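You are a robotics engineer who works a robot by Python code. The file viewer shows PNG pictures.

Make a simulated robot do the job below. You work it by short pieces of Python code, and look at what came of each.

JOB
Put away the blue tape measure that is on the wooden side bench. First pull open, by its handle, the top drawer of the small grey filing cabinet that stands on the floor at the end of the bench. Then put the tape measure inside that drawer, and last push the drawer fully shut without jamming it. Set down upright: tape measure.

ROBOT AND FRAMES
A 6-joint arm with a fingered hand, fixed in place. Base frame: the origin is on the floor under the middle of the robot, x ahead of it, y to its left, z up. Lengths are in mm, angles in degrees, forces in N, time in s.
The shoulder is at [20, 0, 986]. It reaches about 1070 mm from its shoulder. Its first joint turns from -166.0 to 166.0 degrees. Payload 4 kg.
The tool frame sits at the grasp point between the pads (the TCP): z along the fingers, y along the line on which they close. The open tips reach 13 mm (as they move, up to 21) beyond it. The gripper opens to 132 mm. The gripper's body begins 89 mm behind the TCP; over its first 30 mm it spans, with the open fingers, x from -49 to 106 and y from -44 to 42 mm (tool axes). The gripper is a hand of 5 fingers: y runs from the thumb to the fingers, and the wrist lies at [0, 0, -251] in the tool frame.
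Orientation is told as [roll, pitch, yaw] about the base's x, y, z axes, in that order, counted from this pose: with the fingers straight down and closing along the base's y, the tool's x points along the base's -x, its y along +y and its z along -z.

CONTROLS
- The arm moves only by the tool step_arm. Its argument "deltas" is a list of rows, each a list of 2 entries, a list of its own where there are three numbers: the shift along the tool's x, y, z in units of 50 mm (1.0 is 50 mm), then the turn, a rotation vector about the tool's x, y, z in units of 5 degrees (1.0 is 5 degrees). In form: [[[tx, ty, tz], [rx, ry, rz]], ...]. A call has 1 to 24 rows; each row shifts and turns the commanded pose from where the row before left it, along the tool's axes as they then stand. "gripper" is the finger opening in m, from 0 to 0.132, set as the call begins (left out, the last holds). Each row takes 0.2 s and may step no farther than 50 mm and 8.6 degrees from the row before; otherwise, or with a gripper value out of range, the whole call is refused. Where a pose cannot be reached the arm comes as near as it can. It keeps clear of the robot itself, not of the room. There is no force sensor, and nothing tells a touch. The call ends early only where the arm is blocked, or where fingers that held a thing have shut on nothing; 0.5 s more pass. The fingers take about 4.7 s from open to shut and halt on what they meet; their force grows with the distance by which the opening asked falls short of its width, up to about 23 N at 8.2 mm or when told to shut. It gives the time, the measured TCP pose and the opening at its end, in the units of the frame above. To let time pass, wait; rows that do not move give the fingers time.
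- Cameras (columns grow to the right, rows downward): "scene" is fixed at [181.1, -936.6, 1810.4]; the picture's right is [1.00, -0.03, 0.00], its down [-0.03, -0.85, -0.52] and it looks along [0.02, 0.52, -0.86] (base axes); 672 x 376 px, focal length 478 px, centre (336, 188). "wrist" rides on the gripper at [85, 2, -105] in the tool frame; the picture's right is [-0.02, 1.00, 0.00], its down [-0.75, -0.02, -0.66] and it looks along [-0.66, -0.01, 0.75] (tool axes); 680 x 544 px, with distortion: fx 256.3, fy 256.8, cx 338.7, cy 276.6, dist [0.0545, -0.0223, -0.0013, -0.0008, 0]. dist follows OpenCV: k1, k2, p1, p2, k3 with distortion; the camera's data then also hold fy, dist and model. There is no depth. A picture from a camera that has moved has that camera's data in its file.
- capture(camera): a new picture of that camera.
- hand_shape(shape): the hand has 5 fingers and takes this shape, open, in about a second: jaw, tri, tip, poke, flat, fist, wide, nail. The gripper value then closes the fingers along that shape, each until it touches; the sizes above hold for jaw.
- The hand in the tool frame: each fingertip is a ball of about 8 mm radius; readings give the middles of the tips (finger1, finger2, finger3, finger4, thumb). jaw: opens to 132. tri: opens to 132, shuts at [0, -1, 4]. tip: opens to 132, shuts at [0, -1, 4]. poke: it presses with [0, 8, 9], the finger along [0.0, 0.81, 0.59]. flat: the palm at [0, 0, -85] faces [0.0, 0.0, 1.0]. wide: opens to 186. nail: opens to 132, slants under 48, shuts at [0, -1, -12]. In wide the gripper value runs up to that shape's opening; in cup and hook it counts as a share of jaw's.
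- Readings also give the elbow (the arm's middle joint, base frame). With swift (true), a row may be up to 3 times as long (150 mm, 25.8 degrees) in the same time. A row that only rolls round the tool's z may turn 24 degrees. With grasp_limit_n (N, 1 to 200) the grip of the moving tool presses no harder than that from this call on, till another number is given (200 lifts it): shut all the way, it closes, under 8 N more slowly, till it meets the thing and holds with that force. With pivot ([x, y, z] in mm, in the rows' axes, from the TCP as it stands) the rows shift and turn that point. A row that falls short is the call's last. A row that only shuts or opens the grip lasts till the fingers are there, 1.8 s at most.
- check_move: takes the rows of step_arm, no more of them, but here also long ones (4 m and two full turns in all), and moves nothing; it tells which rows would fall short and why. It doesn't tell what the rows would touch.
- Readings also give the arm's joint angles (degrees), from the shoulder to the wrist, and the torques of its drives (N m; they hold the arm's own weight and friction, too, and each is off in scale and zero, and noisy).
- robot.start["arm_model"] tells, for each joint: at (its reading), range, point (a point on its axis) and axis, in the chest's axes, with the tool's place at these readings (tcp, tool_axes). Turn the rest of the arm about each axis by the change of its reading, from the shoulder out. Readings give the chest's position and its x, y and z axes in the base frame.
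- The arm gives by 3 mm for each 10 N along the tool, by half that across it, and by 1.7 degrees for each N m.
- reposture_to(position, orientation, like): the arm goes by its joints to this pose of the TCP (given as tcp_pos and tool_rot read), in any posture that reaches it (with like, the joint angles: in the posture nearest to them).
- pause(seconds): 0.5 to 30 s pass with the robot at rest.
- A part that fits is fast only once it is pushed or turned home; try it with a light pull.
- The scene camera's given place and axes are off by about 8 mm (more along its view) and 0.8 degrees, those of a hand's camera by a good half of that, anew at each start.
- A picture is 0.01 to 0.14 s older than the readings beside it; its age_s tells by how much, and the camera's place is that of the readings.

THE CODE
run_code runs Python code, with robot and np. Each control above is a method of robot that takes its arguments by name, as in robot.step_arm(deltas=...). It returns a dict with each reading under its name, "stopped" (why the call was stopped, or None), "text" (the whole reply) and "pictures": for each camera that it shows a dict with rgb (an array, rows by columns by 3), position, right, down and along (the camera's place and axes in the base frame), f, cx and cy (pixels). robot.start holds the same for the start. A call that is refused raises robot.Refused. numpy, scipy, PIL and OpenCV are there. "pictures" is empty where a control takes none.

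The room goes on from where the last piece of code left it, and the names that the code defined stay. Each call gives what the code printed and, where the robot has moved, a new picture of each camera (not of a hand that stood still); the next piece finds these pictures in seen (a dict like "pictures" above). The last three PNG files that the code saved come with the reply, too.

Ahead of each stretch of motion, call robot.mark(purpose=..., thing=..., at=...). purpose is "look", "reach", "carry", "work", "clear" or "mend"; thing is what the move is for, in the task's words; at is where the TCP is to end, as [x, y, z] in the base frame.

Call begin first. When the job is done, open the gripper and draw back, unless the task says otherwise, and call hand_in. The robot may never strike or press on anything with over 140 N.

Request:
begin()

```text
The code runs in /workdir/runs/start0.
clock: 0.0
tcp_pos: [504.8, -212.1, 1138.0]
tool_rot: [0.0, 0.0, 0.1]
grip_width: 131.8
shape: jaw
fingertips: [[35.0, 74.1, 4.5], [12.3, 73.6, 4.7], [-12.2, 74.4, 5.2], [-34.9, 73.8, 4.9], [-0.5, -75.6, 2.4]]
joint angles: [23.6, 16.7, 0.0, 82.8, 0.0, 80.4, -113.6]
joint torques: [0.3, -19.28, -0.87, -9.46, -0.18, 0.05, 0.05]
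elbow: [174.0, -68.1, 1409.7]
chest position: [-0.6, -1.0, 986.2]
chest axes: [[1.0, 0.0, 0.0], [0.0, 1.0, 0.0], [0.0, 0.0, 1.0]]
at 0 s; pictures: scene, wrist
```

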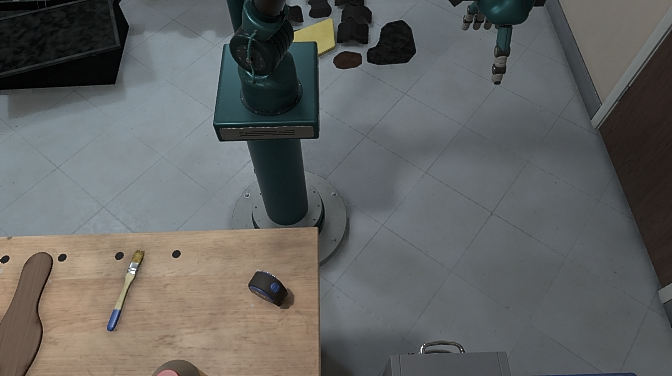

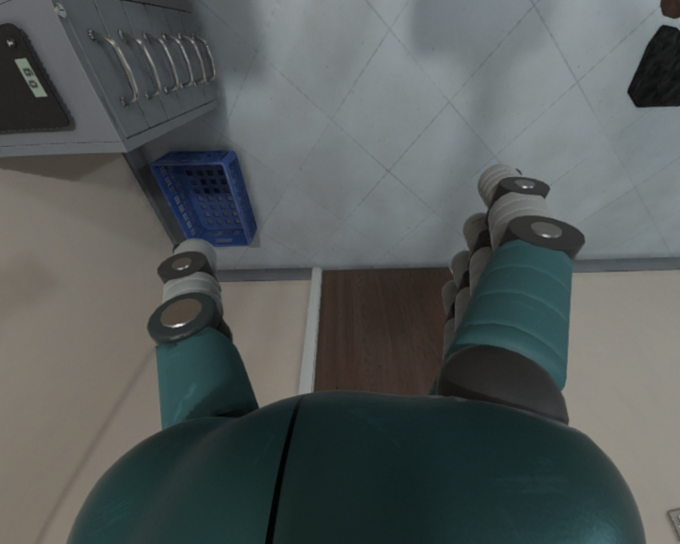

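```python
from PIL import Image
import json
s=robot.start
print(s.keys())
print(s['text'])
print(s['arm_model'])
for k,p in s['pictures'].items():
    print(k,{a:(b if a!='rgb' else b.shape) for a,b in p.items()})
Image.fromarray(s['pictures']['scene']['rgb']).resize((1680,940),Image.LANCZOS).save('a.png')
Image.fromarray(s['pictures']['wrist']['rgb'][0:280,0:340]).resize((1360,1120),Image.LANCZOS).save('b.png')
Image.fromarray(s['pictures']['scene']['rgb'][250:330,230:320]).resize((900,800),Image.BICUBIC).save('c.png')
```

```text
dict_keys(['stopped', 'text', 'clock', 'tcp_pos', 'tool_rot', 'grip_width', 'shape', 'fingertips', 'joint angles', 'joint torques', 'elbow', 'chest position', 'chest axes', 'pictures', 'arm_model'])
clock: 0.0
tcp_pos: [504.8, -212.1, 1138.0]
tool_rot: [0.0, 0.0, 0.1]
grip_width: 131.8
shape: jaw
fingertips: [[35.0, 74.1, 4.5], [12.3, 73.6, 4.7], [-12.2, 74.4, 5.2], [-34.9, 73.8, 4.9], [-0.5, -75.6, 2.4]]
joint angles: [23.6, 16.7, 0.0, 82.8, 0.0, 80.4, -113.6]
joint torques: [0.3, -19.28, -0.87, -9.46, -0.18, 0.05, 0.05]
elbow: [174.0, -68.1, 1409.7]
chest position: [-0.6, -1.0, 986.2]
chest axes: [[1.0, 0.0, 0.0], [0.0, 1.0, 0.0], [0.0, 0.0, 1.0]]
{'at': [23.63, 16.74, 0.0, 82.82, 0.0, 80.43, -113.63], 'range': [[-164.0, 164.0], [-84.0, 118.0], [0.0, 0.0], [2.0, 147.0], [-84.0, 84.0], [-115.0, 115.0], [-172.0, 172.0]], 'point': [[20.0, 0.0, -176.1], [20.0, 0.0, 0.0], [56.0, -15.8, 130.6], [175.4, -68.0, 423.8], [428.4, -178.6, 418.2], [504.3, -211.9, 404.2], [504.3, -211.9, 334.2]], 'axis': [[0.0, 0.0, -1.0], [0.4008, 0.9162, 0.0], [0.0, 0.0, 0.0], [0.4008, 0.9162, 0.0], [-0.1522, 0.0666, -0.9861], [0.4007, 0.9162, 0.0], [0.0001, 0.0, -1.0]], 'slides': [False, False, False, False, False, False, False], 'tcp': [504.4, -211.9, 152.9], 'tool_axes':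 [[-1.0, 0.0, -0.0001], [0.0, 1.0, 0.0], [0.0001, 0.0, -1.0]]}
scene {'position': array([ 181.1, -936.6, 1810.4]), 'right': array([ 0.9994, -0.0339,  0.    ]), 'down': array([-0.029 , -0.8549, -0.518 ]), 'along': array([ 0.0176,  0.5177, -0.8554]), 'f': 477.5, 'cx': 336.0, 'cy': 188.0, 'age_s': 0.083, 'rgb': (376, 672, 3)}
wrist {'position': array([ 418.1, -211.5, 1243.6]), 'right': array([2.050e-02, 9.998e-01, 8.000e-04]), 'down': array([ 0.7533, -0.016 ,  0.6575]), 'along': array([ 0.6574, -0.0128, -0.7534]), 'f': 256.3, 'cx': 338.7, 'cy': 276.6, 'fy': 256.8, 'dist': array([ 0.0545, -0.0223, -0.0013, -0.0008,  0.    ]), 'model': 'radial', 'age_s': 0.079, 'rgb': (544, 680, 3)}
at 0 s; pictures: a.png, b.png, c.png
```

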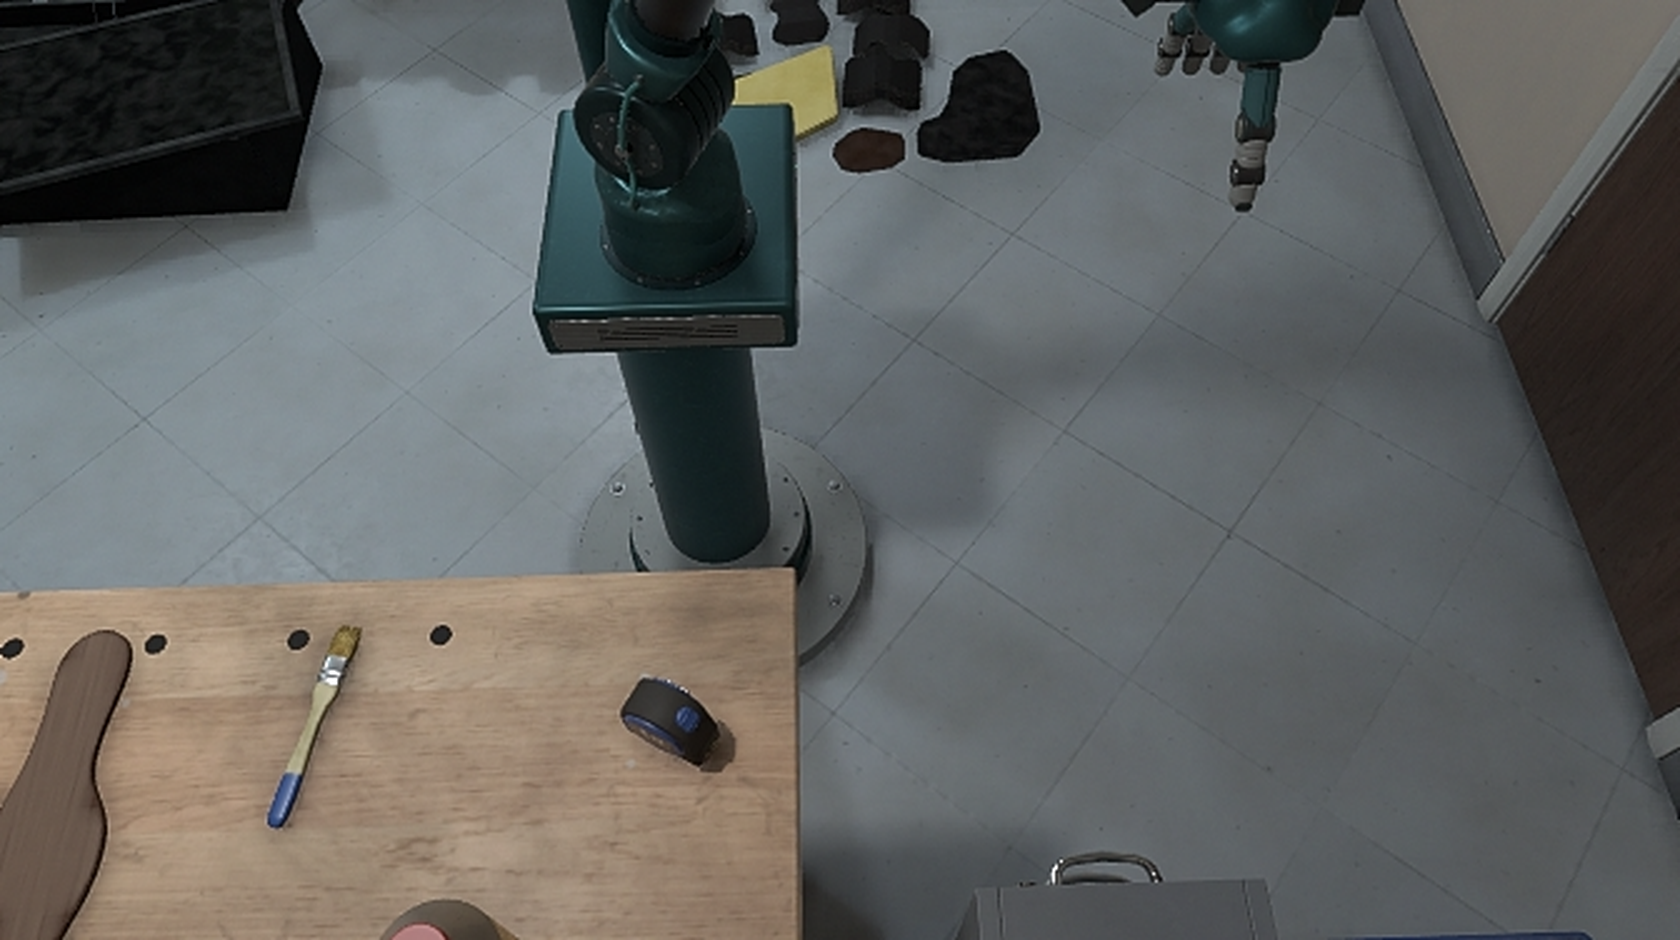

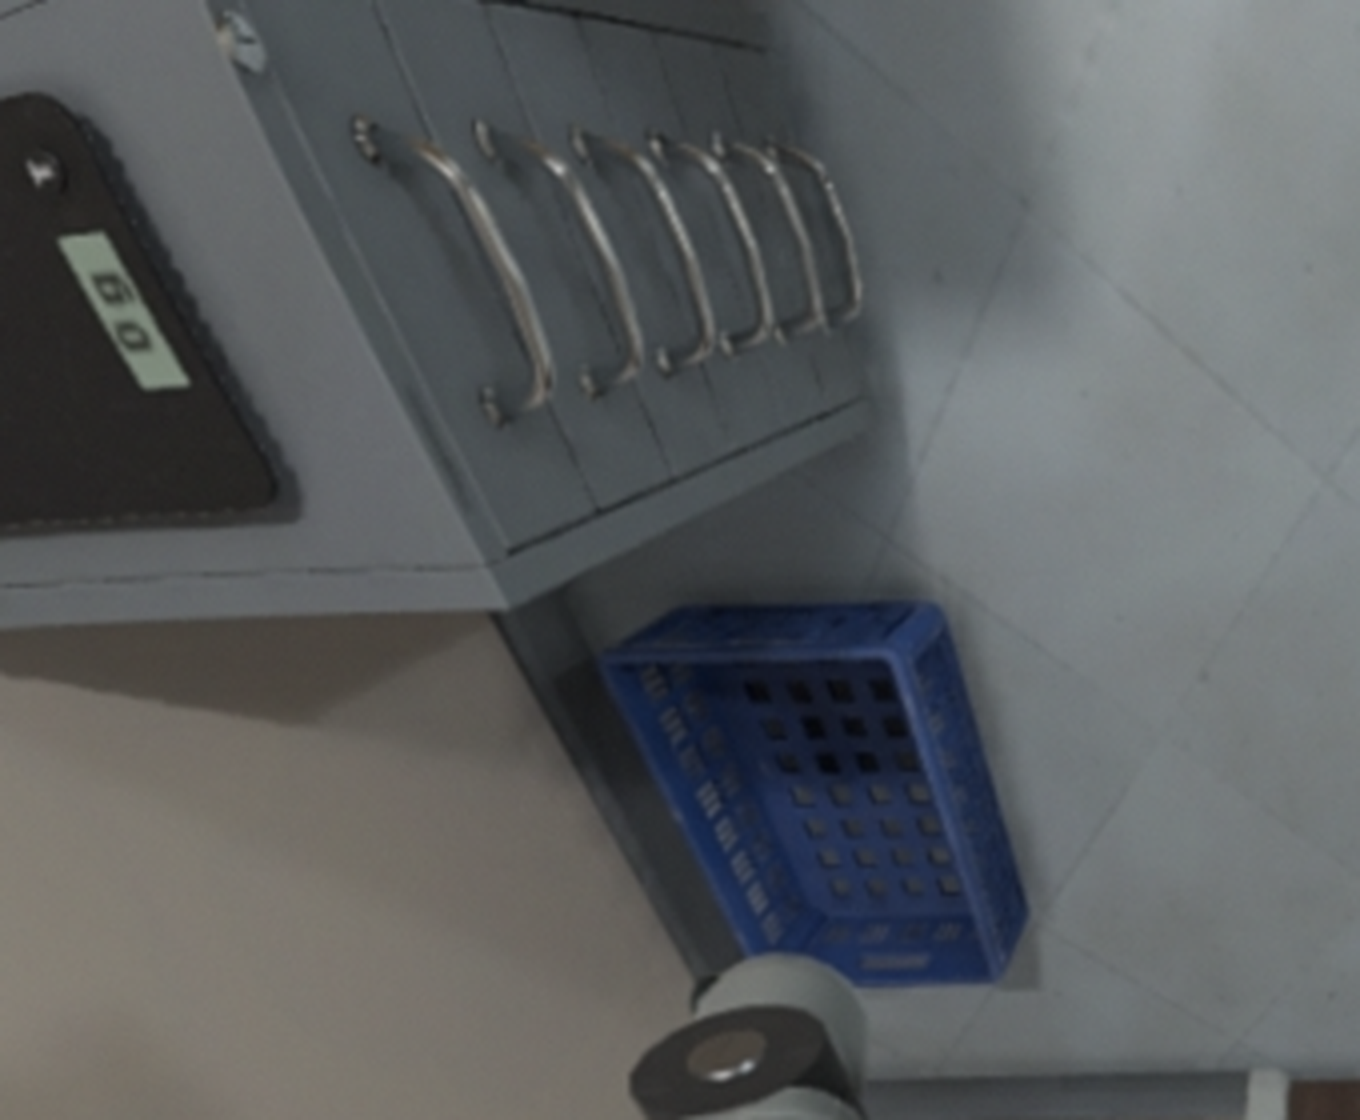

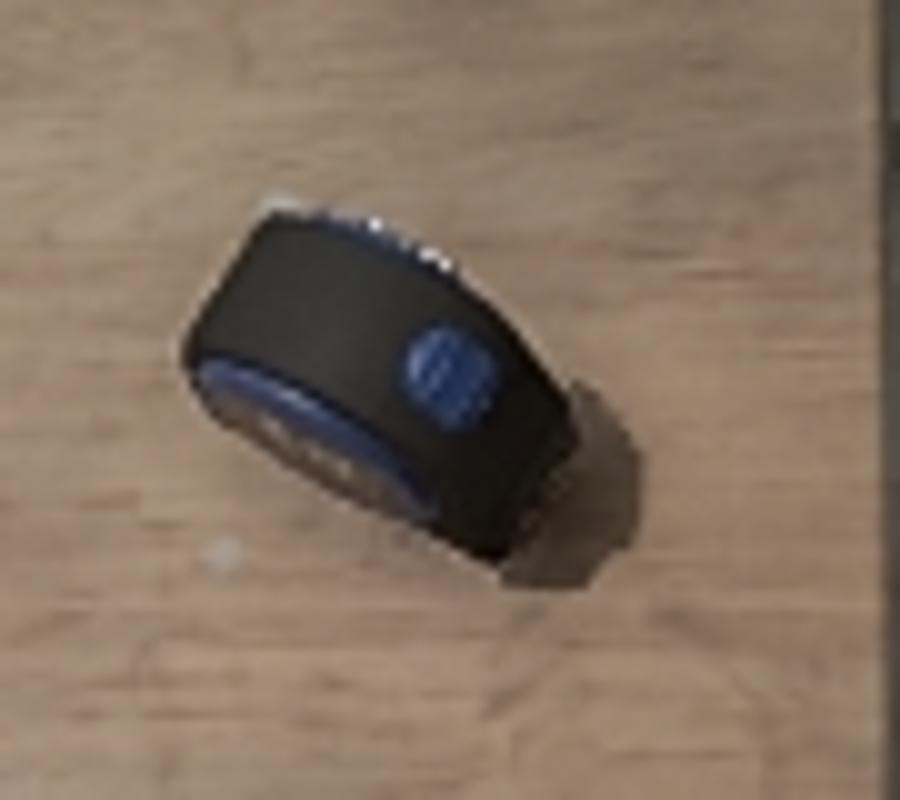

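```python
import cv2
from scipy.spatial.transform import Rotation as Ro
np.set_printoptions(precision=1,suppress=True)
def ray(p,u,v):
    if 'dist' in p:
        K=np.array([[p['f'],0,p['cx']],[0,p['fy'],p['cy']],[0,0,1]])
        x,y=cv2.undistortPointsIter(np.array([[[u,v]]],float),K,np.array(p['dist']),None,None,(3,100,1e-9))[0,0]
    else:
        x,y=(u-p['cx'])/p['f'],(v-p['cy'])/p['f']
    d=x*np.array(p['right'])+y*np.array(p['down'])+np.array(p['along'])
    return np.array(p['position'],float),d/np.linalg.norm(d)
def proj(p,X):
    X=np.atleast_2d(np.array(X,float))-np.array(p['position'])
    c=np.stack([X@np.array(p['right']),X@np.array(p['down']),X@np.array(p['along'])],1)
    if 'dist' in p:
        K=np.array([[p['f'],0,p['cx']],[0,p['fy'],p['cy']],[0,0,1]])
        return cv2.projectPoints(c,np.zeros(3),np.zeros(3),K,np.array(p['dist']))[0][:,0]
    return np.stack([p['cx']+p['f']*c[:,0]/c[:,2],p['cy']+p['f']*c[:,1]/c[:,2]],1)
def tri(*rs):
    A=np.zeros((3,3));b=np.zeros(3)
    for o,d in rs:
        M=np.eye(3)-np.outer(d,d);A+=M;b+=M@o
    X=np.linalg.solve(A,b)
    return X,[round(float(np.linalg.norm(np.cross(X-o,d))),1) for o,d in rs]
def hit(r,val,ax=2):
    o,d=r;return o+d*(val-o[ax])/d[ax]
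def crop(p,x0,y0,x1,y1,k,name,gain=1.0):
    a=np.clip(p['rgb'][y0:y1,x0:x1].astype(float)*gain,0,255).astype(np.uint8)
    Image.fromarray(a).resize(((x1-x0)*k,(y1-y0)*k),Image.BICUBIC).save(name)
S0=s['pictures']['scene'];W0=s['pictures']['wrist']
def S(u,v):return ray(S0,u/2.5-.5,v/2.5-.5)
def W(u,v):return ray(W0,u/4-.5,v/4-.5)
print('corner',tri(S(1266,880),W(508,608)))
print('corner inner',tri(S(1243,880),W(487,566)))
print('bar',tri(S(1103,857),W(505,265)))
print('foot',tri(S(1055,884),W(365,138)),tri(S(1158,882),W(492,405)))
crop(S0,370,325,530,376,9,'a.png',1.5)
for z in (700,750,800,850):
    print(z,hit(S(795,568),z),hit(S(0,592),z),hit(S(800,938),z),hit(S(670,720),z+40))
```

```text
corner (array([ 594.4, -690.1,  615. ]), [6.8, 6.8])
corner inner (array([ 572.7, -689.2,  615.1]), [6.3, 6.3])
bar (array([ 451.4, -647.6,  554.1]), [9.0, 9.0])
foot (array([ 398.8, -676.7,  571.6]), [5.7, 5.7]) (array([ 504.7, -677.9,  566.4]), [4.6, 4.6])
700 [ 152.1 -380.1  700. ] [-662.4 -379.9  700. ] [ 151.4 -742.8  700. ] [  34.6 -553.9  740. ]
750 [ 153.4 -405.2  750. ] [-624.5 -405.   750. ] [ 152.8 -751.6  750. ] [  41.5 -571.8  790. ]
800 [ 154.7 -430.2  800. ] [-586.5 -430.   800. ] [ 154.1 -760.3  800. ] [  48.3 -589.7  840. ]
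850 [ 156.  -455.3  850. ] [-548.5 -455.1  850. ] [ 155.4 -769.   850. ] [  55.2 -607.5  890. ]
at 0 s; pictures: a.png
```

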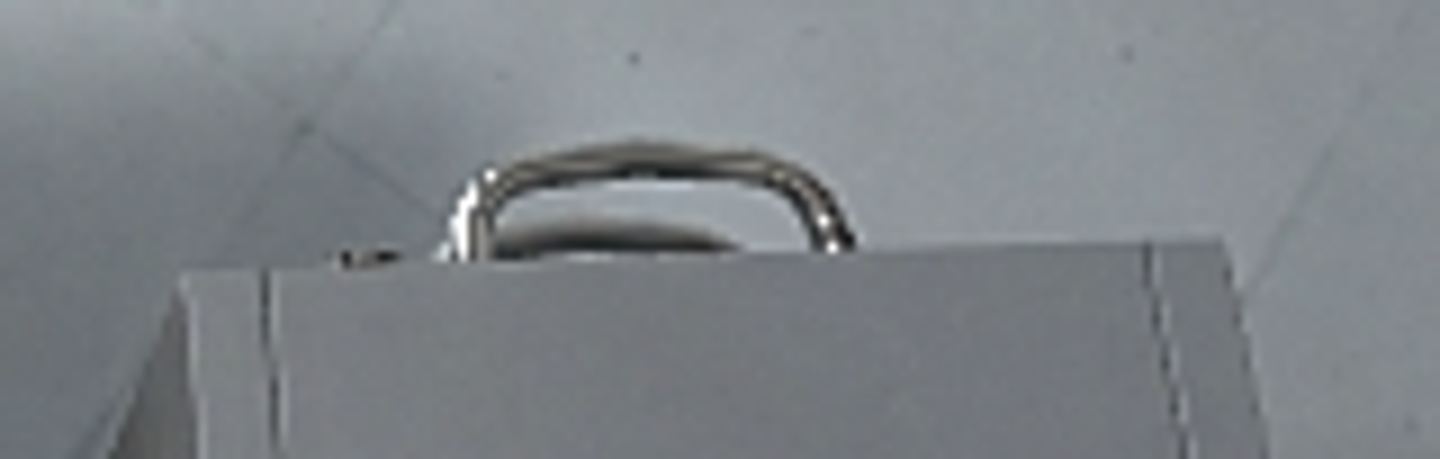

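```python
from scipy.spatial.transform import Slerp
from scipy.interpolate import CubicSpline
R0=np.diag([-1.,1,-1])
def RR(rpy): return Ro.from_euler('xyz',rpy,degrees=True).as_matrix()@R0
def rpy(R): return Ro.from_matrix(R@R0).as_euler('xyz',degrees=True)
cmd={'p':np.array(s['tcp_pos'],float),'R':RR(s['tool_rot'])}
def rows_for(poses,p=None,R=None):
    p=cmd['p'].copy() if p is None else np.array(p,float); R=cmd['R'].copy() if R is None else R
    rows=[]
    for q,Q in poses:
        t=R.T@(q-p)/50; r=Ro.from_matrix(R.T@Q).as_rotvec(degrees=True)/5
        rows.append([[float(x) for x in t],[float(x) for x in r]]); p,R=q,Q
    return rows
def ease(n,ramp=0.3):
    t=(np.arange(n)+.5)/n
    v=np.minimum(1,np.minimum(t,1-t)/ramp) if ramp>0 else np.ones(n)
    return np.cumsum(v)/v.sum()
def line(q,rot,n,ramp=0.3):
    q=np.array(q,float);Q=cmd['R'] if rot is None else RR(rot)
    sl=Slerp([0,1],Ro.from_matrix([cmd['R'],Q]))
    return [(cmd['p']+(q-cmd['p'])*u,sl(min(u,1)).as_matrix()) for u in ease(n,ramp)]
log=[]
def run(poses,**kw):
    r=robot.step_arm(deltas=rows_for(poses),**kw)
    log.append(r)
    if r['stopped']:
        cmd['p']=np.array(r['tcp_pos'],float);cmd['R']=RR(r['tool_rot'])
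    else:
        cmd['p'],cmd['R']=poses[-1][0].copy(),poses[-1][1].copy()
    print(r['text']);print('cmd',cmd['p'],rpy(cmd['R']),'stopped',r['stopped'])
    return r
for u,v in [(365,138),(485,138),(582,143),(657,145),(720,147),(772,148),(492,405),(592,383),(665,360),(728,345),(510,552),(600,511),(675,479),(862,400),(240,42)]:
    print((u,v),hit(W(u,v),-689,1))
P=[(np.array([450,-544,663.]),RR([-45,0,0])),(np.array([450,-650,557.]),RR([-45,0,0])),(np.array([450,-380,557.]),RR([-45,0,0]))]
print(robot.check_move(deltas=rows_for(P))['text'])
```

```text
(365, 138) [ 392.6 -689.   551.2]
(485, 138) [ 391.6 -689.   454.2]
(582, 143) [ 392.2 -689.   356.7]
(657, 145) [ 391.6 -689.   262.1]
(720, 147) [ 390.9 -689.   165.8]
(772, 148) [ 389.8 -689.    70.4]
(492, 405) [ 502.3 -689.   548.1]
(592, 383) [ 503.8 -689.   448.6]
(665, 360) [ 501.6 -689.   354.4]
(728, 345) [ 501.9 -689.   258.2]
(510, 552) [ 565.2 -689.   590.5]
(600, 511) [ 563.9 -689.   496.4]
(675, 479) [ 563.6 -689.   400. ]
(862, 400) [ 563.8 -689.    32. ]
(240, 42) [ 359.3 -689.   605.7]
every row is in reach
fingertips at the last pose, as now bent (base frame): [[414.0, -331.0, 502.0], [437.0, -331.0, 502.0], [461.0, -331.0, 502.0], [484.0, -331.0, 502.0], [449.0, -436.0, 609.0]]
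at 0 s; pictures: scene, wrist
```

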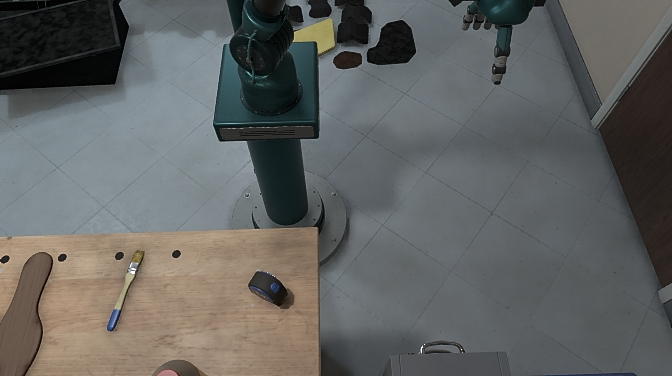

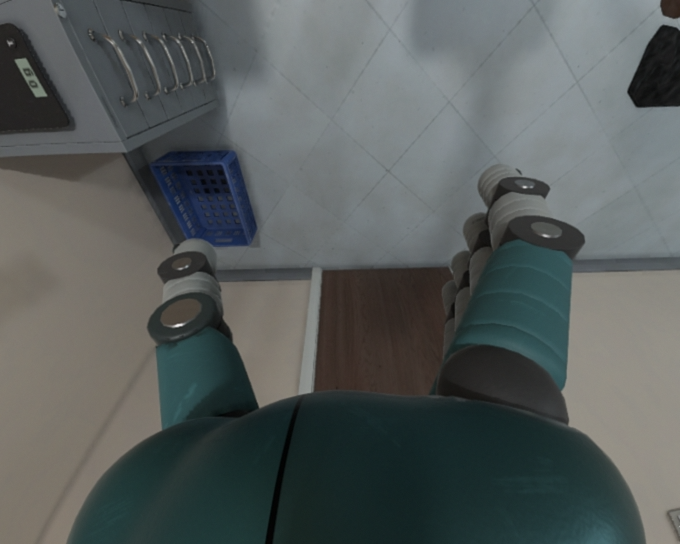

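```python
robot.mark(purpose="reach",thing="top drawer handle",at=[447,-650,551])
r=run(line([447,-565,636],[-45,0,0],20),gripper=0.04)
```

```text
clock: 4.5
tcp_pos: [446.9, -564.7, 637.3]
tool_rot: [-45.1, -0.1, -0.3]
grip_width: 40.4
shape: jaw
fingertips: [[35.6, 27.9, 4.5], [11.8, 28.1, 4.7], [-12.1, 28.2, 4.6], [-34.8, 28.9, 5.2], [-0.1, -30.1, 3.2]]
joint angles: [37.3, 66.6, 0.0, 96.0, 35.2, -11.3, -129.0]
joint torques: [0.41, -31.14, -0.8, -4.49, 1.15, -0.66, -0.01]
elbow: [364.9, -266.0, 1130.0]
joints allow a turn about the tool's z of: [300.0, -40.0]
chest position: [-0.6, -1.0, 986.2]
chest axes: [[1.0, 0.0, 0.0], [0.0, 1.0, 0.0], [0.0, 0.0, 1.0]]
cmd [ 447. -565.  636.] [-45.   0.   0.] stopped None
at 5 s; pictures: scene, wrist
```

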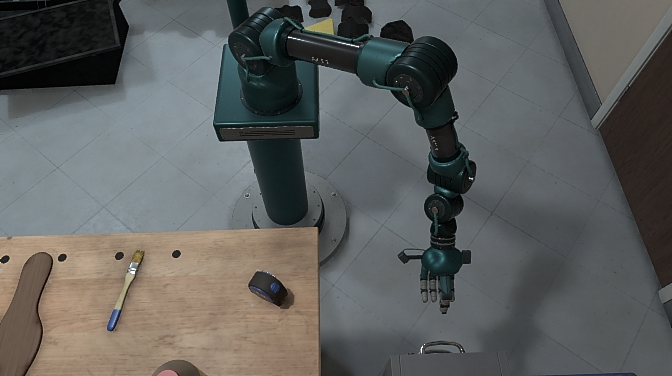

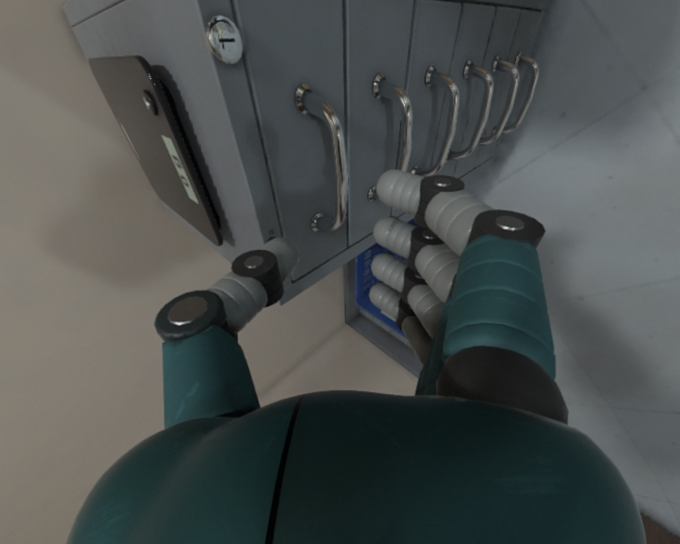

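```python
W1=seen['wrist'];S1=seen['scene']
print({a:b for a,b in W1.items() if a!='rgb'})
crop(W1,180,0,480,320,4,'a.png',1.4)
crop(W0,50,0,200,160,8,'b.png',1.4)
crop(S1,390,230,510,376,8,'c.png',1.4)
```

```text
{'position': array([ 361.1, -490.1,  711. ]), 'right': array([ 0. ,  0.7, -0.7]), 'down': array([0.8, 0.4, 0.5]), 'along': array([ 0.7, -0.5, -0.5]), 'f': 256.3, 'cx': 338.7, 'cy': 276.6, 'fy': 256.8, 'dist': array([ 0.1, -0. , -0. , -0. ,  0. ]), 'model': 'radial', 'age_s': 0.088}
at 5 s; pictures: a.png, b.png, c.png
```

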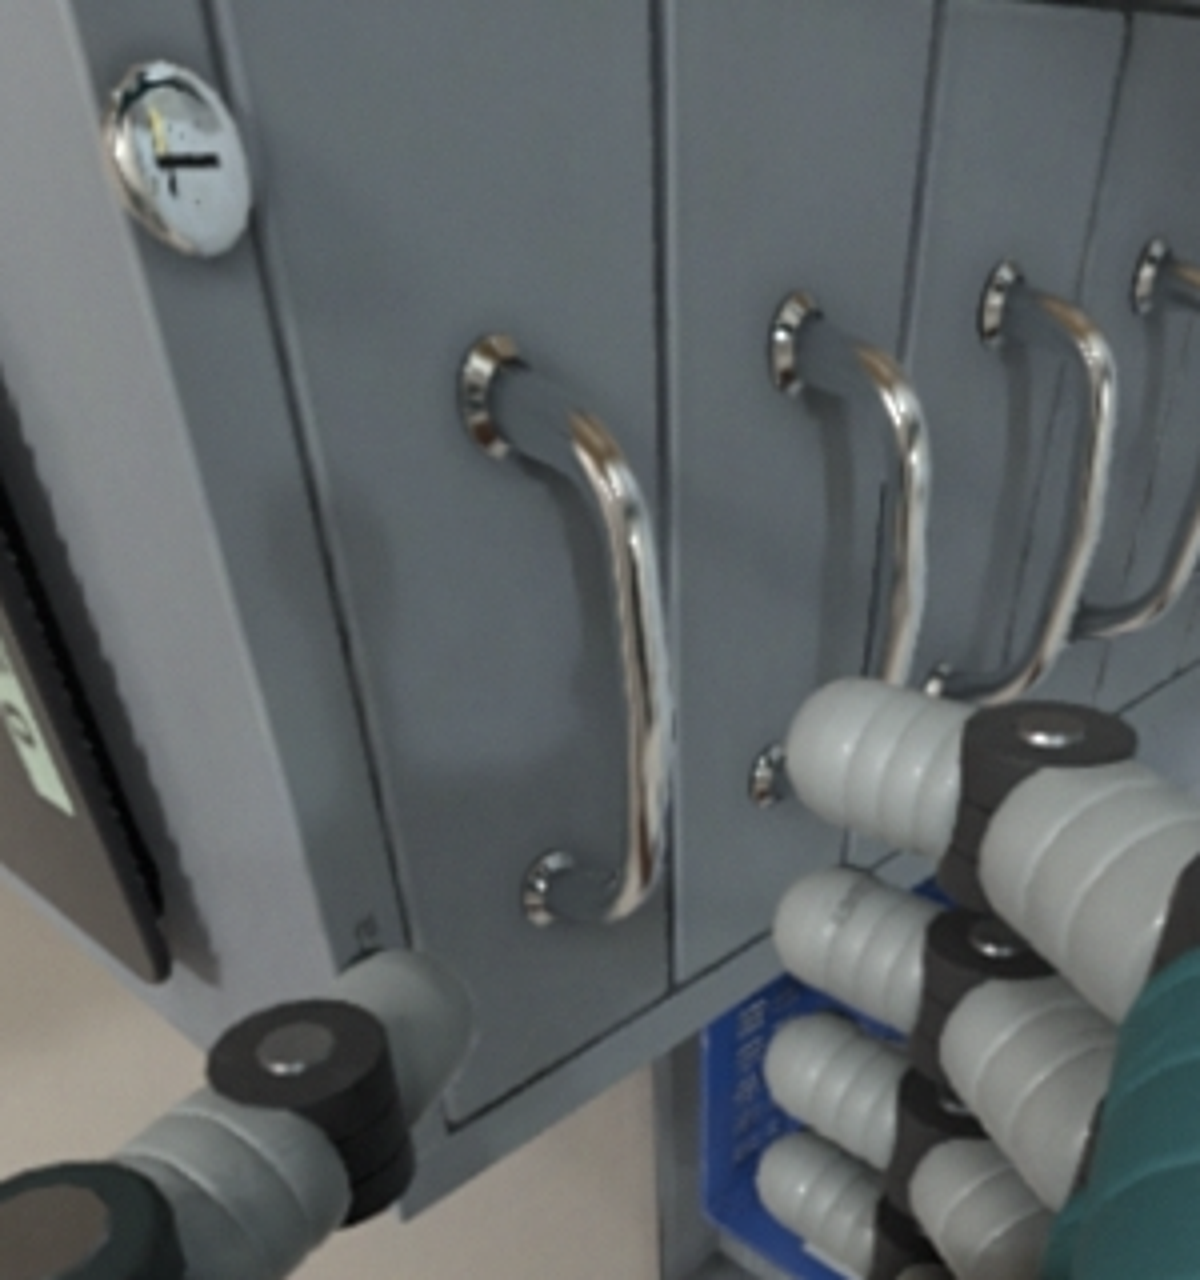

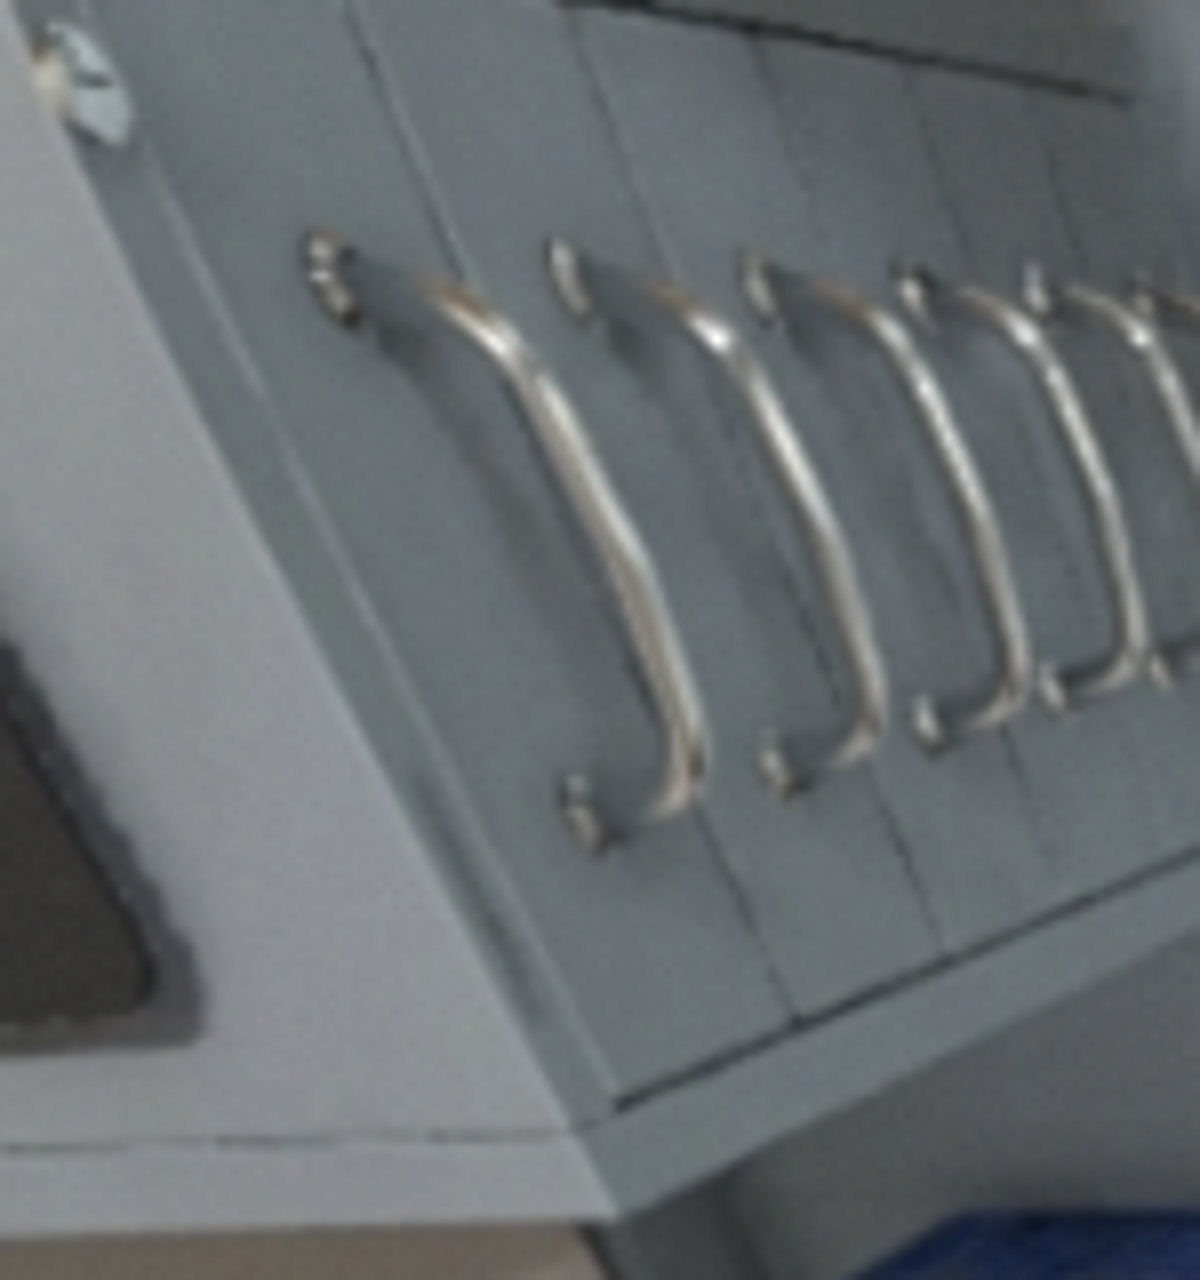

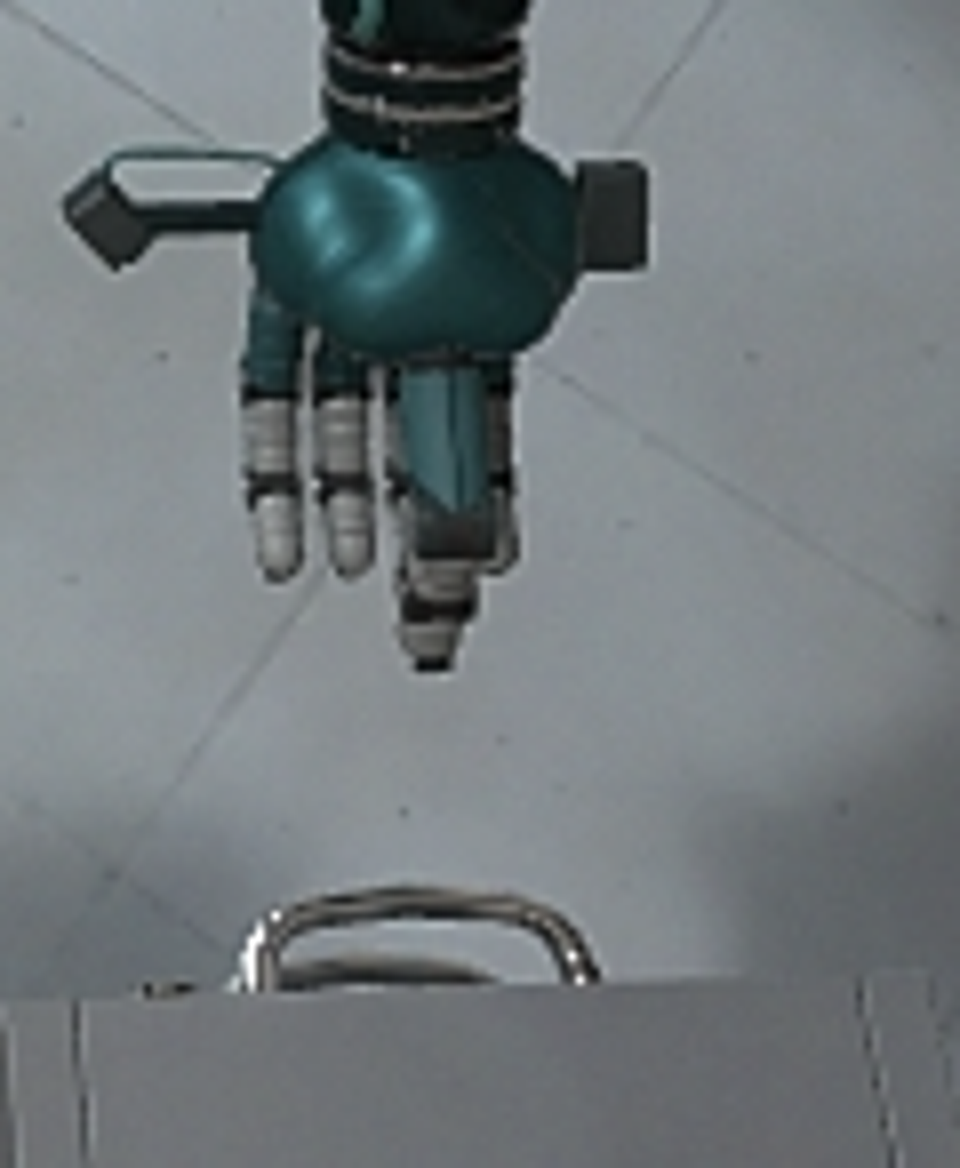

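```python
from scipy.optimize import least_squares
def px(x0,y0,k): return lambda u,v:(x0+u/k-.5,y0+v/k-.5)
a1=px(180,0,4);a0=px(50,0,8);s1=px(390,230,8);s0=px(370,325,9);sf=px(0,0,2.5)
def adj(p,d):
    M=np.stack([p['right'],p['down'],p['along']],1)
    U,_,Vt=np.linalg.svd(M);M=U@Vt
    N=M@Ro.from_rotvec(d[3:6],degrees=True).as_matrix()
    q=dict(p);q['position']=np.array(p['position'])+M@d[:3];q['right'],q['down'],q['along']=N.T
    return q
def tipsW(r): return np.array(r['tcp_pos'])+np.array(r['fingertips'])@RR(r['tool_rot']).T
r1=log[0]
print('raw', tri(ray(W1,*a1(497,397)),ray(W0,*a0(335,278))), tri(ray(W1,*a1(551,887)),ray(W0,*a0(590,812))))
print('tips proj',(proj(W1,tipsW(r1))+.5-[180,0])*4)
names=['cx','cy','hz','yaw','hw','pitch','top','W','dw','dt','db','so']
x0=np.r_[np.zeros(12),447,-689,551,0,55,96,615,146,118,592,497,38]
def model(x):
    cx,cy,hz,yaw,hw,pt,top,Wd,dw,dt,db,so=x[12:24]
    c,sn=np.cos(np.radians(yaw)),np.sin(np.radians(yaw))
    C=lambda a,b,z:np.array([cx+c*a-sn*b,cy+sn*a+c*b,z])
    o=[]
    for i,uv in enumerate([(497,397),(796,343),(1000,304),(1152,277)]):o.append((W1,'w',C(-hw,0,hz-i*pt),a1(*uv),.7))
    for i,uv in enumerate([(551,887),(770,774)]):o.append((W1,'w',C(hw,0,hz-i*pt),a1(*uv),.7))
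    for i,uv in enumerate([(333,278),(572,278),(763,288),(917,293),(1040,292)]):o.append((W0,'w',C(-hw,0,hz-i*pt),a0(*uv),.7))
    for i,uv in enumerate([(588,812),(780,765),(930,722),(1054,688)]):o.append((W0,'w',C(hw,0,hz-i*pt),a0(*uv),.7))
    o+=[(W1,'w',C(Wd,0,top),a1(403,1220),.7),(W0,'w',C(Wd,0,top),a0(620,1218),.7),(S0,'s',C(Wd,0,top),s0(1223,240),.5),(S0,'s',C(-Wd,0,top),s0(180,272),.5)]
    o+=[(W1,'w',C(dw,0,dt),a1(450,1130),.7),(W0,'w',C(dw,0,dt),a0(617,1107),.7),(W1,'w',C(dw,0,db),a1(671,988),.7),(W0,'w',C(dw,0,db),a0(798,1022),.7),(W1,'w',C(dw,0,db-pt),a1(843,880),1.5),(W0,'w',C(dw,0,db-pt),a0(947,956),.7),(W0,'w',C(-dw,0,db-2*pt),a0(755,35),1)]
    o+=[(S0,'s',C(0,so,hz),s0(645,158),.7),(W0,'w',C(0,so,hz),a0(618,560),2),(W1,'w',C(0,so,hz),a1(647,675),3)]
    T=tipsW(r1)
    for i,uv in enumerate([(858,748),(832,925),(814,1068),(800,1180),(405,1020)]):o.append((W1,'w',T[i],a1(*uv),2.5))
    for i,uv in [(0,(280,556)),(1,(351,553)),(3,(494,549)),(4,(431,636))]:o.append((S1,'s',T[i],s1(*uv),.7))
    T=tipsW(s)
    o+=[(S0,'s',T[4],sf(1243,196),1),(S0,'s',T[0],sf(1164,66),1),(S0,'s',T[1],sf(1191,65),1)]
    return o
extra=[]
def res(x):
    out=[x[0:3]/3,x[3:6]/.4,x[6:9]/[6,6,10],x[9:12]/.7]
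    for p,k,X,uv,sg in model(x):
        out.append((proj(adj(p,x[:6] if k=='w' else x[6:12]),X)[0]-uv)/sg)
    return np.concatenate(out)
f=least_squares(res,x0,loss='soft_l1')
np.set_printoptions(precision=2)
sd=np.sqrt(np.diag(np.linalg.inv(f.jac.T@f.jac)))
print(f.x[:12]);print({n:(round(v,1),round(e,1)) for n,v,e in zip(names,f.x[12:].tolist(),sd[12:].tolist())});print(f.fun[12:].reshape(-1,2).T)
X=f.x.copy()
```

```text
raw (array([ 391.8, -687.1,  553.7]), [1.5, 1.5]) (array([ 501.7, -688.8,  549.3]), [1.9, 1.9])
tips proj [[ 895.7  801.1]
 [ 869.1  979.7]
 [ 848.4 1120.7]
 [ 836.  1225.8]
 [ 426.  1068.5]]
[ 4.13  6.43 -3.83 -0.26 -0.16  0.49  0.32 -1.33  1.69  0.1  -0.44  0.02]
{'cx': (450.0, 0.9), 'cy': (-684.7, 1.0), 'hz': (551.6, 1.3), 'yaw': (-0.1, 0.3), 'hw': (55.4, 0.4), 'pitch': (97.5, 0.9), 'top': (619.0, 1.5), 'W': (139.7, 0.8), 'dw': (116.0, 0.8), 'dt': (597.8, 1.4), 'db': (501.7, 1.8), 'so': (41.0, 1.7)}
[[ 0.14 -0.05  0.1  -0.94 -0.97  0.32  0.48  0.48  0.18 -0.04  0.42 -0.23
  -0.4   0.12  0.31  0.81 -0.75  0.12  0.45 -0.12 -0.87  0.61 -0.15  0.09
   0.12  0.02 -1.37  0.21  0.07 -0.61  0.06  0.34  0.91 -0.13 -0.44  0.1
   0.35 -0.09  0.38 -0.18 -0.1 ]
 [-0.03 -0.03  0.05 -0.49 -0.23 -0.02 -0.03  0.45 -0.48 -0.46  0.57  0.51
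  -0.21  0.22  0.38  0.72 -0.21  0.05  0.02 -0.5  -0.8   0.72  0.03  0.55
   0.14 -0.76  0.43 -0.33  3.95 -0.08  0.25  0.21 -0.31  0.01 -0.3  -0.07
  -0.01 -0.25 -0.39  0.07  0.42]]
at 5 s; pictures: none, as the robot has not moved
```

```python
def WA(p): return adj(p,X[:6])
def SA(p): return adj(p,X[6:12])
def toolhit(p,r,uv,xv):
    o,d=ray(WA(p),*uv);R=RR(r['tool_rot']);return hit((R.T@(o-np.array(r['tcp_pos'])),R.T@d),xv,0)
for n,uv,xv in [('th1',(187,309),12),('th2',(254,262),11),('tht',(281,255),0),('f1',(509,223),45),('f2',(443,183),44),('ft',(394,187),35)]:
    print(n,toolhit(W1,r1,uv,xv))
for n,uv,xv in [('th1',(181,313),12),('th2',(181,263),11),('f1',(546,230),45),('f2',(524,184),44)]:
    print('open',n,toolhit(W0,s,uv,xv))
for uv in [(545,420),(590,440),(622,500),(638,580),(647,675),(648,780),(645,860),(625,905)]:
    print(hit(ray(WA(W1),*a1(*uv)),551.6))
```

```text
th1 [ 12.   -54.4  -46.39]
th2 [ 11.   -36.89 -17.39]
tht [  0.   -29.66   2.6 ]
f1 [ 45.    51.09 -47.01]
f2 [ 44.   42.9 -14.7]
ft [35.   28.77  5.1 ]
open th1 [ 12.   -55.56 -48.8 ]
open th2 [ 11.   -70.35 -17.18]
open f1 [ 45.    60.02 -51.36]
open f2 [ 44.    71.89 -18.57]
[ 397.35 -670.17  551.6 ]
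[ 399.55 -657.3   551.6 ]
[ 408.56 -649.04  551.6 ]
[ 422.03 -645.29  551.6 ]
[ 440.06 -643.45  551.6 ]
[ 463.32 -644.06  551.6 ]
[ 484.01 -645.9   551.6 ]
[ 499.46 -653.83  551.6 ]
at 5 s; pictures: none, as the robot has not moved
```

```python
robot.mark(purpose="reach",thing="top drawer handle",at=[450,-647,548.5])
r=run(line([450,-647,548.5],[-45,0,0],8),gripper=0.032)
```

```text
clock: 6.5
tcp_pos: [449.3, -646.7, 548.1]
tool_rot: [-45.0, 0.0, -0.3]
grip_width: 32.6
shape: jaw
fingertips: [[35.2, 23.2, 4.8], [12.6, 23.8, 5.0], [-12.3, 23.5, 4.1], [-35.2, 24.0, 5.2], [0.8, -25.5, 2.9]]
joint angles: [43.5, 80.2, 0.0, 75.3, 31.4, -8.5, -137.9]
joint torques: [0.29, -33.89, -0.87, -5.88, 1.01, -0.74, -0.01]
elbow: [350.1, -312.5, 1024.5]
joints allow a turn about the tool's z of: [310.0, -30.0]
chest position: [-0.6, -1.0, 986.2]
chest axes: [[1.0, 0.0, 0.0], [0.0, 1.0, 0.0], [0.0, 0.0, 1.0]]
cmd [ 450.  -647.   548.5] [-45.   0.   0.] stopped None
at 7 s; pictures: scene, wrist
```

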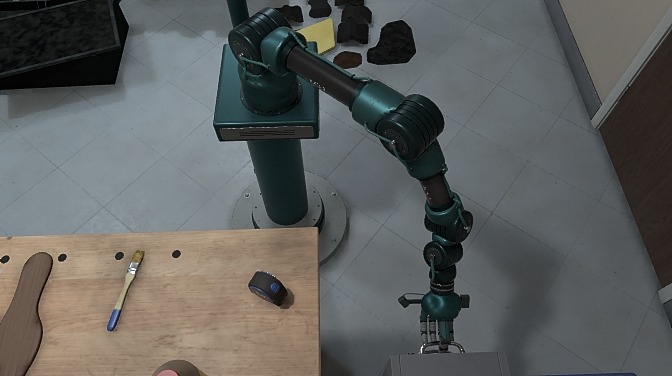

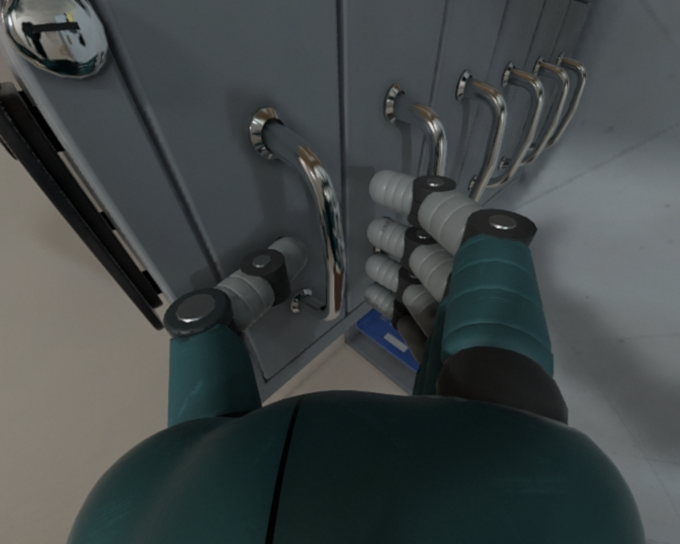

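```python
W2=seen['wrist'];r2=log[-1]
print(proj(WA(W2),[[394.6,-684.7,551.6],[505.4,-684.7,551.6],[450,-643.5,551.6],[408.5,-649,551.6],[484,-645.9,551.6]]))
print(tri(ray(WA(W1),*a1(497,397)),ray(WA(W2),266,133)),tri(ray(WA(W1),*a1(551,887)),ray(WA(W2),302,301)))
for uv in [(312,168),(326,197),(333,230),(336,265),(335,300)]:print(hit(ray(WA(W2),*uv),551.6))
```

```text
[[266.08 133.71]
 [299.   299.49]
 [333.77 265.11]
 [320.32 183.78]
 [333.56 306.48]]
(array([ 394.61, -685.39,  551.07]), [0.1, 0.1]) (array([ 504.76, -682.03,  551.81]), [0.8, 0.8])
[ 403.02 -653.57  551.6 ]
[ 413.46 -645.93  551.6 ]
[ 428.51 -642.6   551.6 ]
[ 448.99 -641.77  551.6 ]
[ 477.01 -644.21  551.6 ]
at 7 s; pictures: none, as the robot has not moved
```

```python
print('back corner',hit(ray(WA(W1),71,27),619))
robot.mark(purpose="reach",thing="top drawer handle",at=[450,-646,549])
r=run(line([450,-646,549],[-45,0,0],7),gripper=0.0)
```

```text
back corner [  331.72 -1092.98   619.  ]
clock: 9.9
tcp_pos: [449.3, -647.2, 546.9]
tool_rot: [-45.0, 0.0, -0.5]
grip_width: 0.2
shape: jaw
fingertips: [[35.4, 5.2, 3.1], [12.4, 4.4, 4.6], [-12.1, 5.4, 3.9], [-34.2, 3.2, 3.6], [-0.2, -6.4, 1.3]]
joint angles: [43.6, 80.4, 0.0, 75.1, 31.3, -8.4, -137.9]
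joint torques: [-3.13, -36.9, -0.96, -5.46, 1.12, -0.89, 0.02]
elbow: [347.2, -315.0, 1021.9]
joints allow a turn about the tool's z of: [310.0, -30.0]
chest position: [-0.6, -1.1, 986.2]
chest axes: [[1.0, 0.0, -0.0001], [0.0, 1.0, 0.0001], [0.0001, -0.0001, 1.0]]
cmd [ 450. -646.  549.] [-45.   0.   0.] stopped None
at 10 s; pictures: scene, wrist
```

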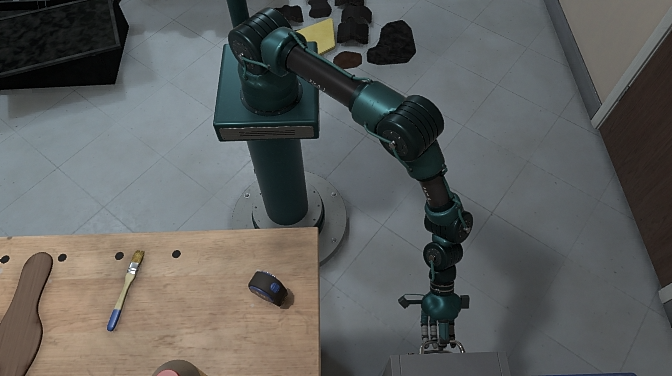

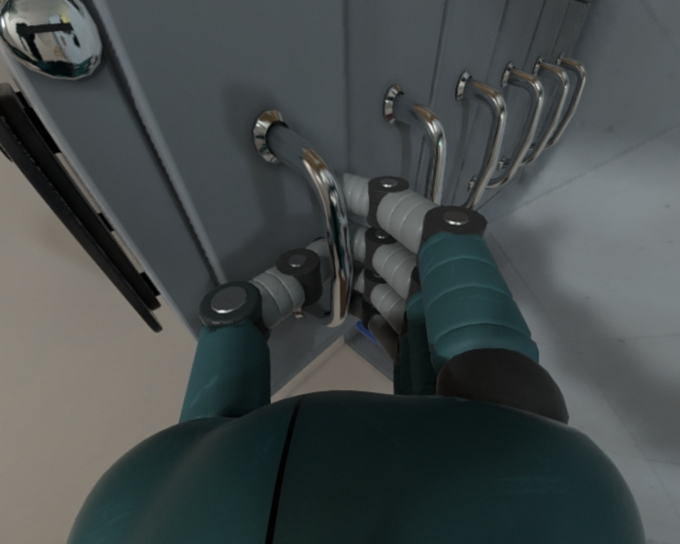

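```python
robot.mark(purpose="work",thing="top drawer",at=[450,-436,548.5])
r=run(line([450,-436,548.5],[-45,0,0],18))
```

```text
clock: 13.8
tcp_pos: [449.1, -435.3, 545.9]
tool_rot: [-45.0, 0.1, -0.3]
grip_width: 0.0
shape: jaw
fingertips: [[34.8, 2.6, 3.3], [12.4, 4.4, 4.6], [-11.2, 4.5, 4.2], [-34.9, 2.8, 2.5], [0.9, -3.0, 1.4]]
joint angles: [24.5, 75.7, 0.0, 103.0, 42.1, -16.0, -108.5]
joint torques: [-2.77, -36.01, -0.98, -3.36, 2.64, -1.23, 0.03]
elbow: [429.2, -187.4, 1059.0]
joints allow a turn about the tool's z of: [280.0, -60.0]
chest position: [-0.6, -1.1, 986.2]
chest axes: [[1.0, 0.0, -0.0001], [0.0, 1.0, 0.0001], [0.0001, -0.0001, 1.0]]
cmd [ 450.  -436.   548.5] [-45.   0.   0.] stopped None
at 14 s; pictures: scene, wrist
```

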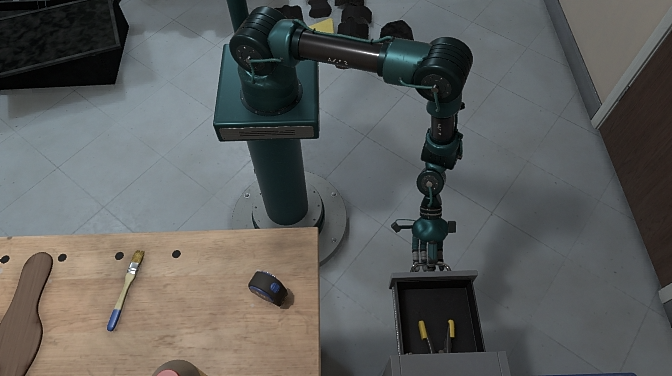

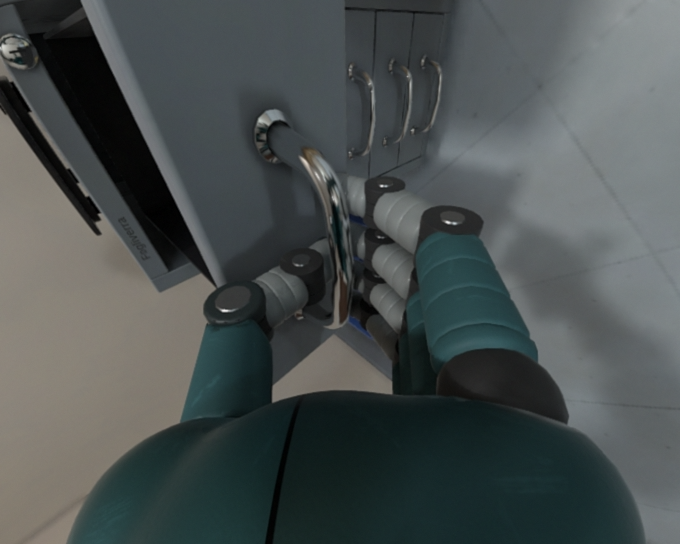

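```python
S3=seen['scene'];W3=seen['wrist']
def avg(cam,n=6):
    ps=[robot.capture(camera=cam)['pictures'][cam] for _ in range(n)]
    q=dict(ps[-1]);q['rgb']=np.mean([p['rgb'].astype(float) for p in ps],0);return q
def gcrop(p,x0,y0,x1,y1,k,name,g=0.6):
    a=(255*(np.clip(p['rgb'][y0:y1,x0:x1].astype(float),0,255)/255)**g).astype(np.uint8)
    Image.fromarray(a).resize(((x1-x0)*k,(y1-y0)*k),Image.BICUBIC).save(name)
S3=avg('scene')
gcrop(S3,375,250,515,376,9,'a.png')
gcrop(S3,235,255,305,320,14,'b.png')
```

```text
at 14 s; pictures: a.png, b.png
```

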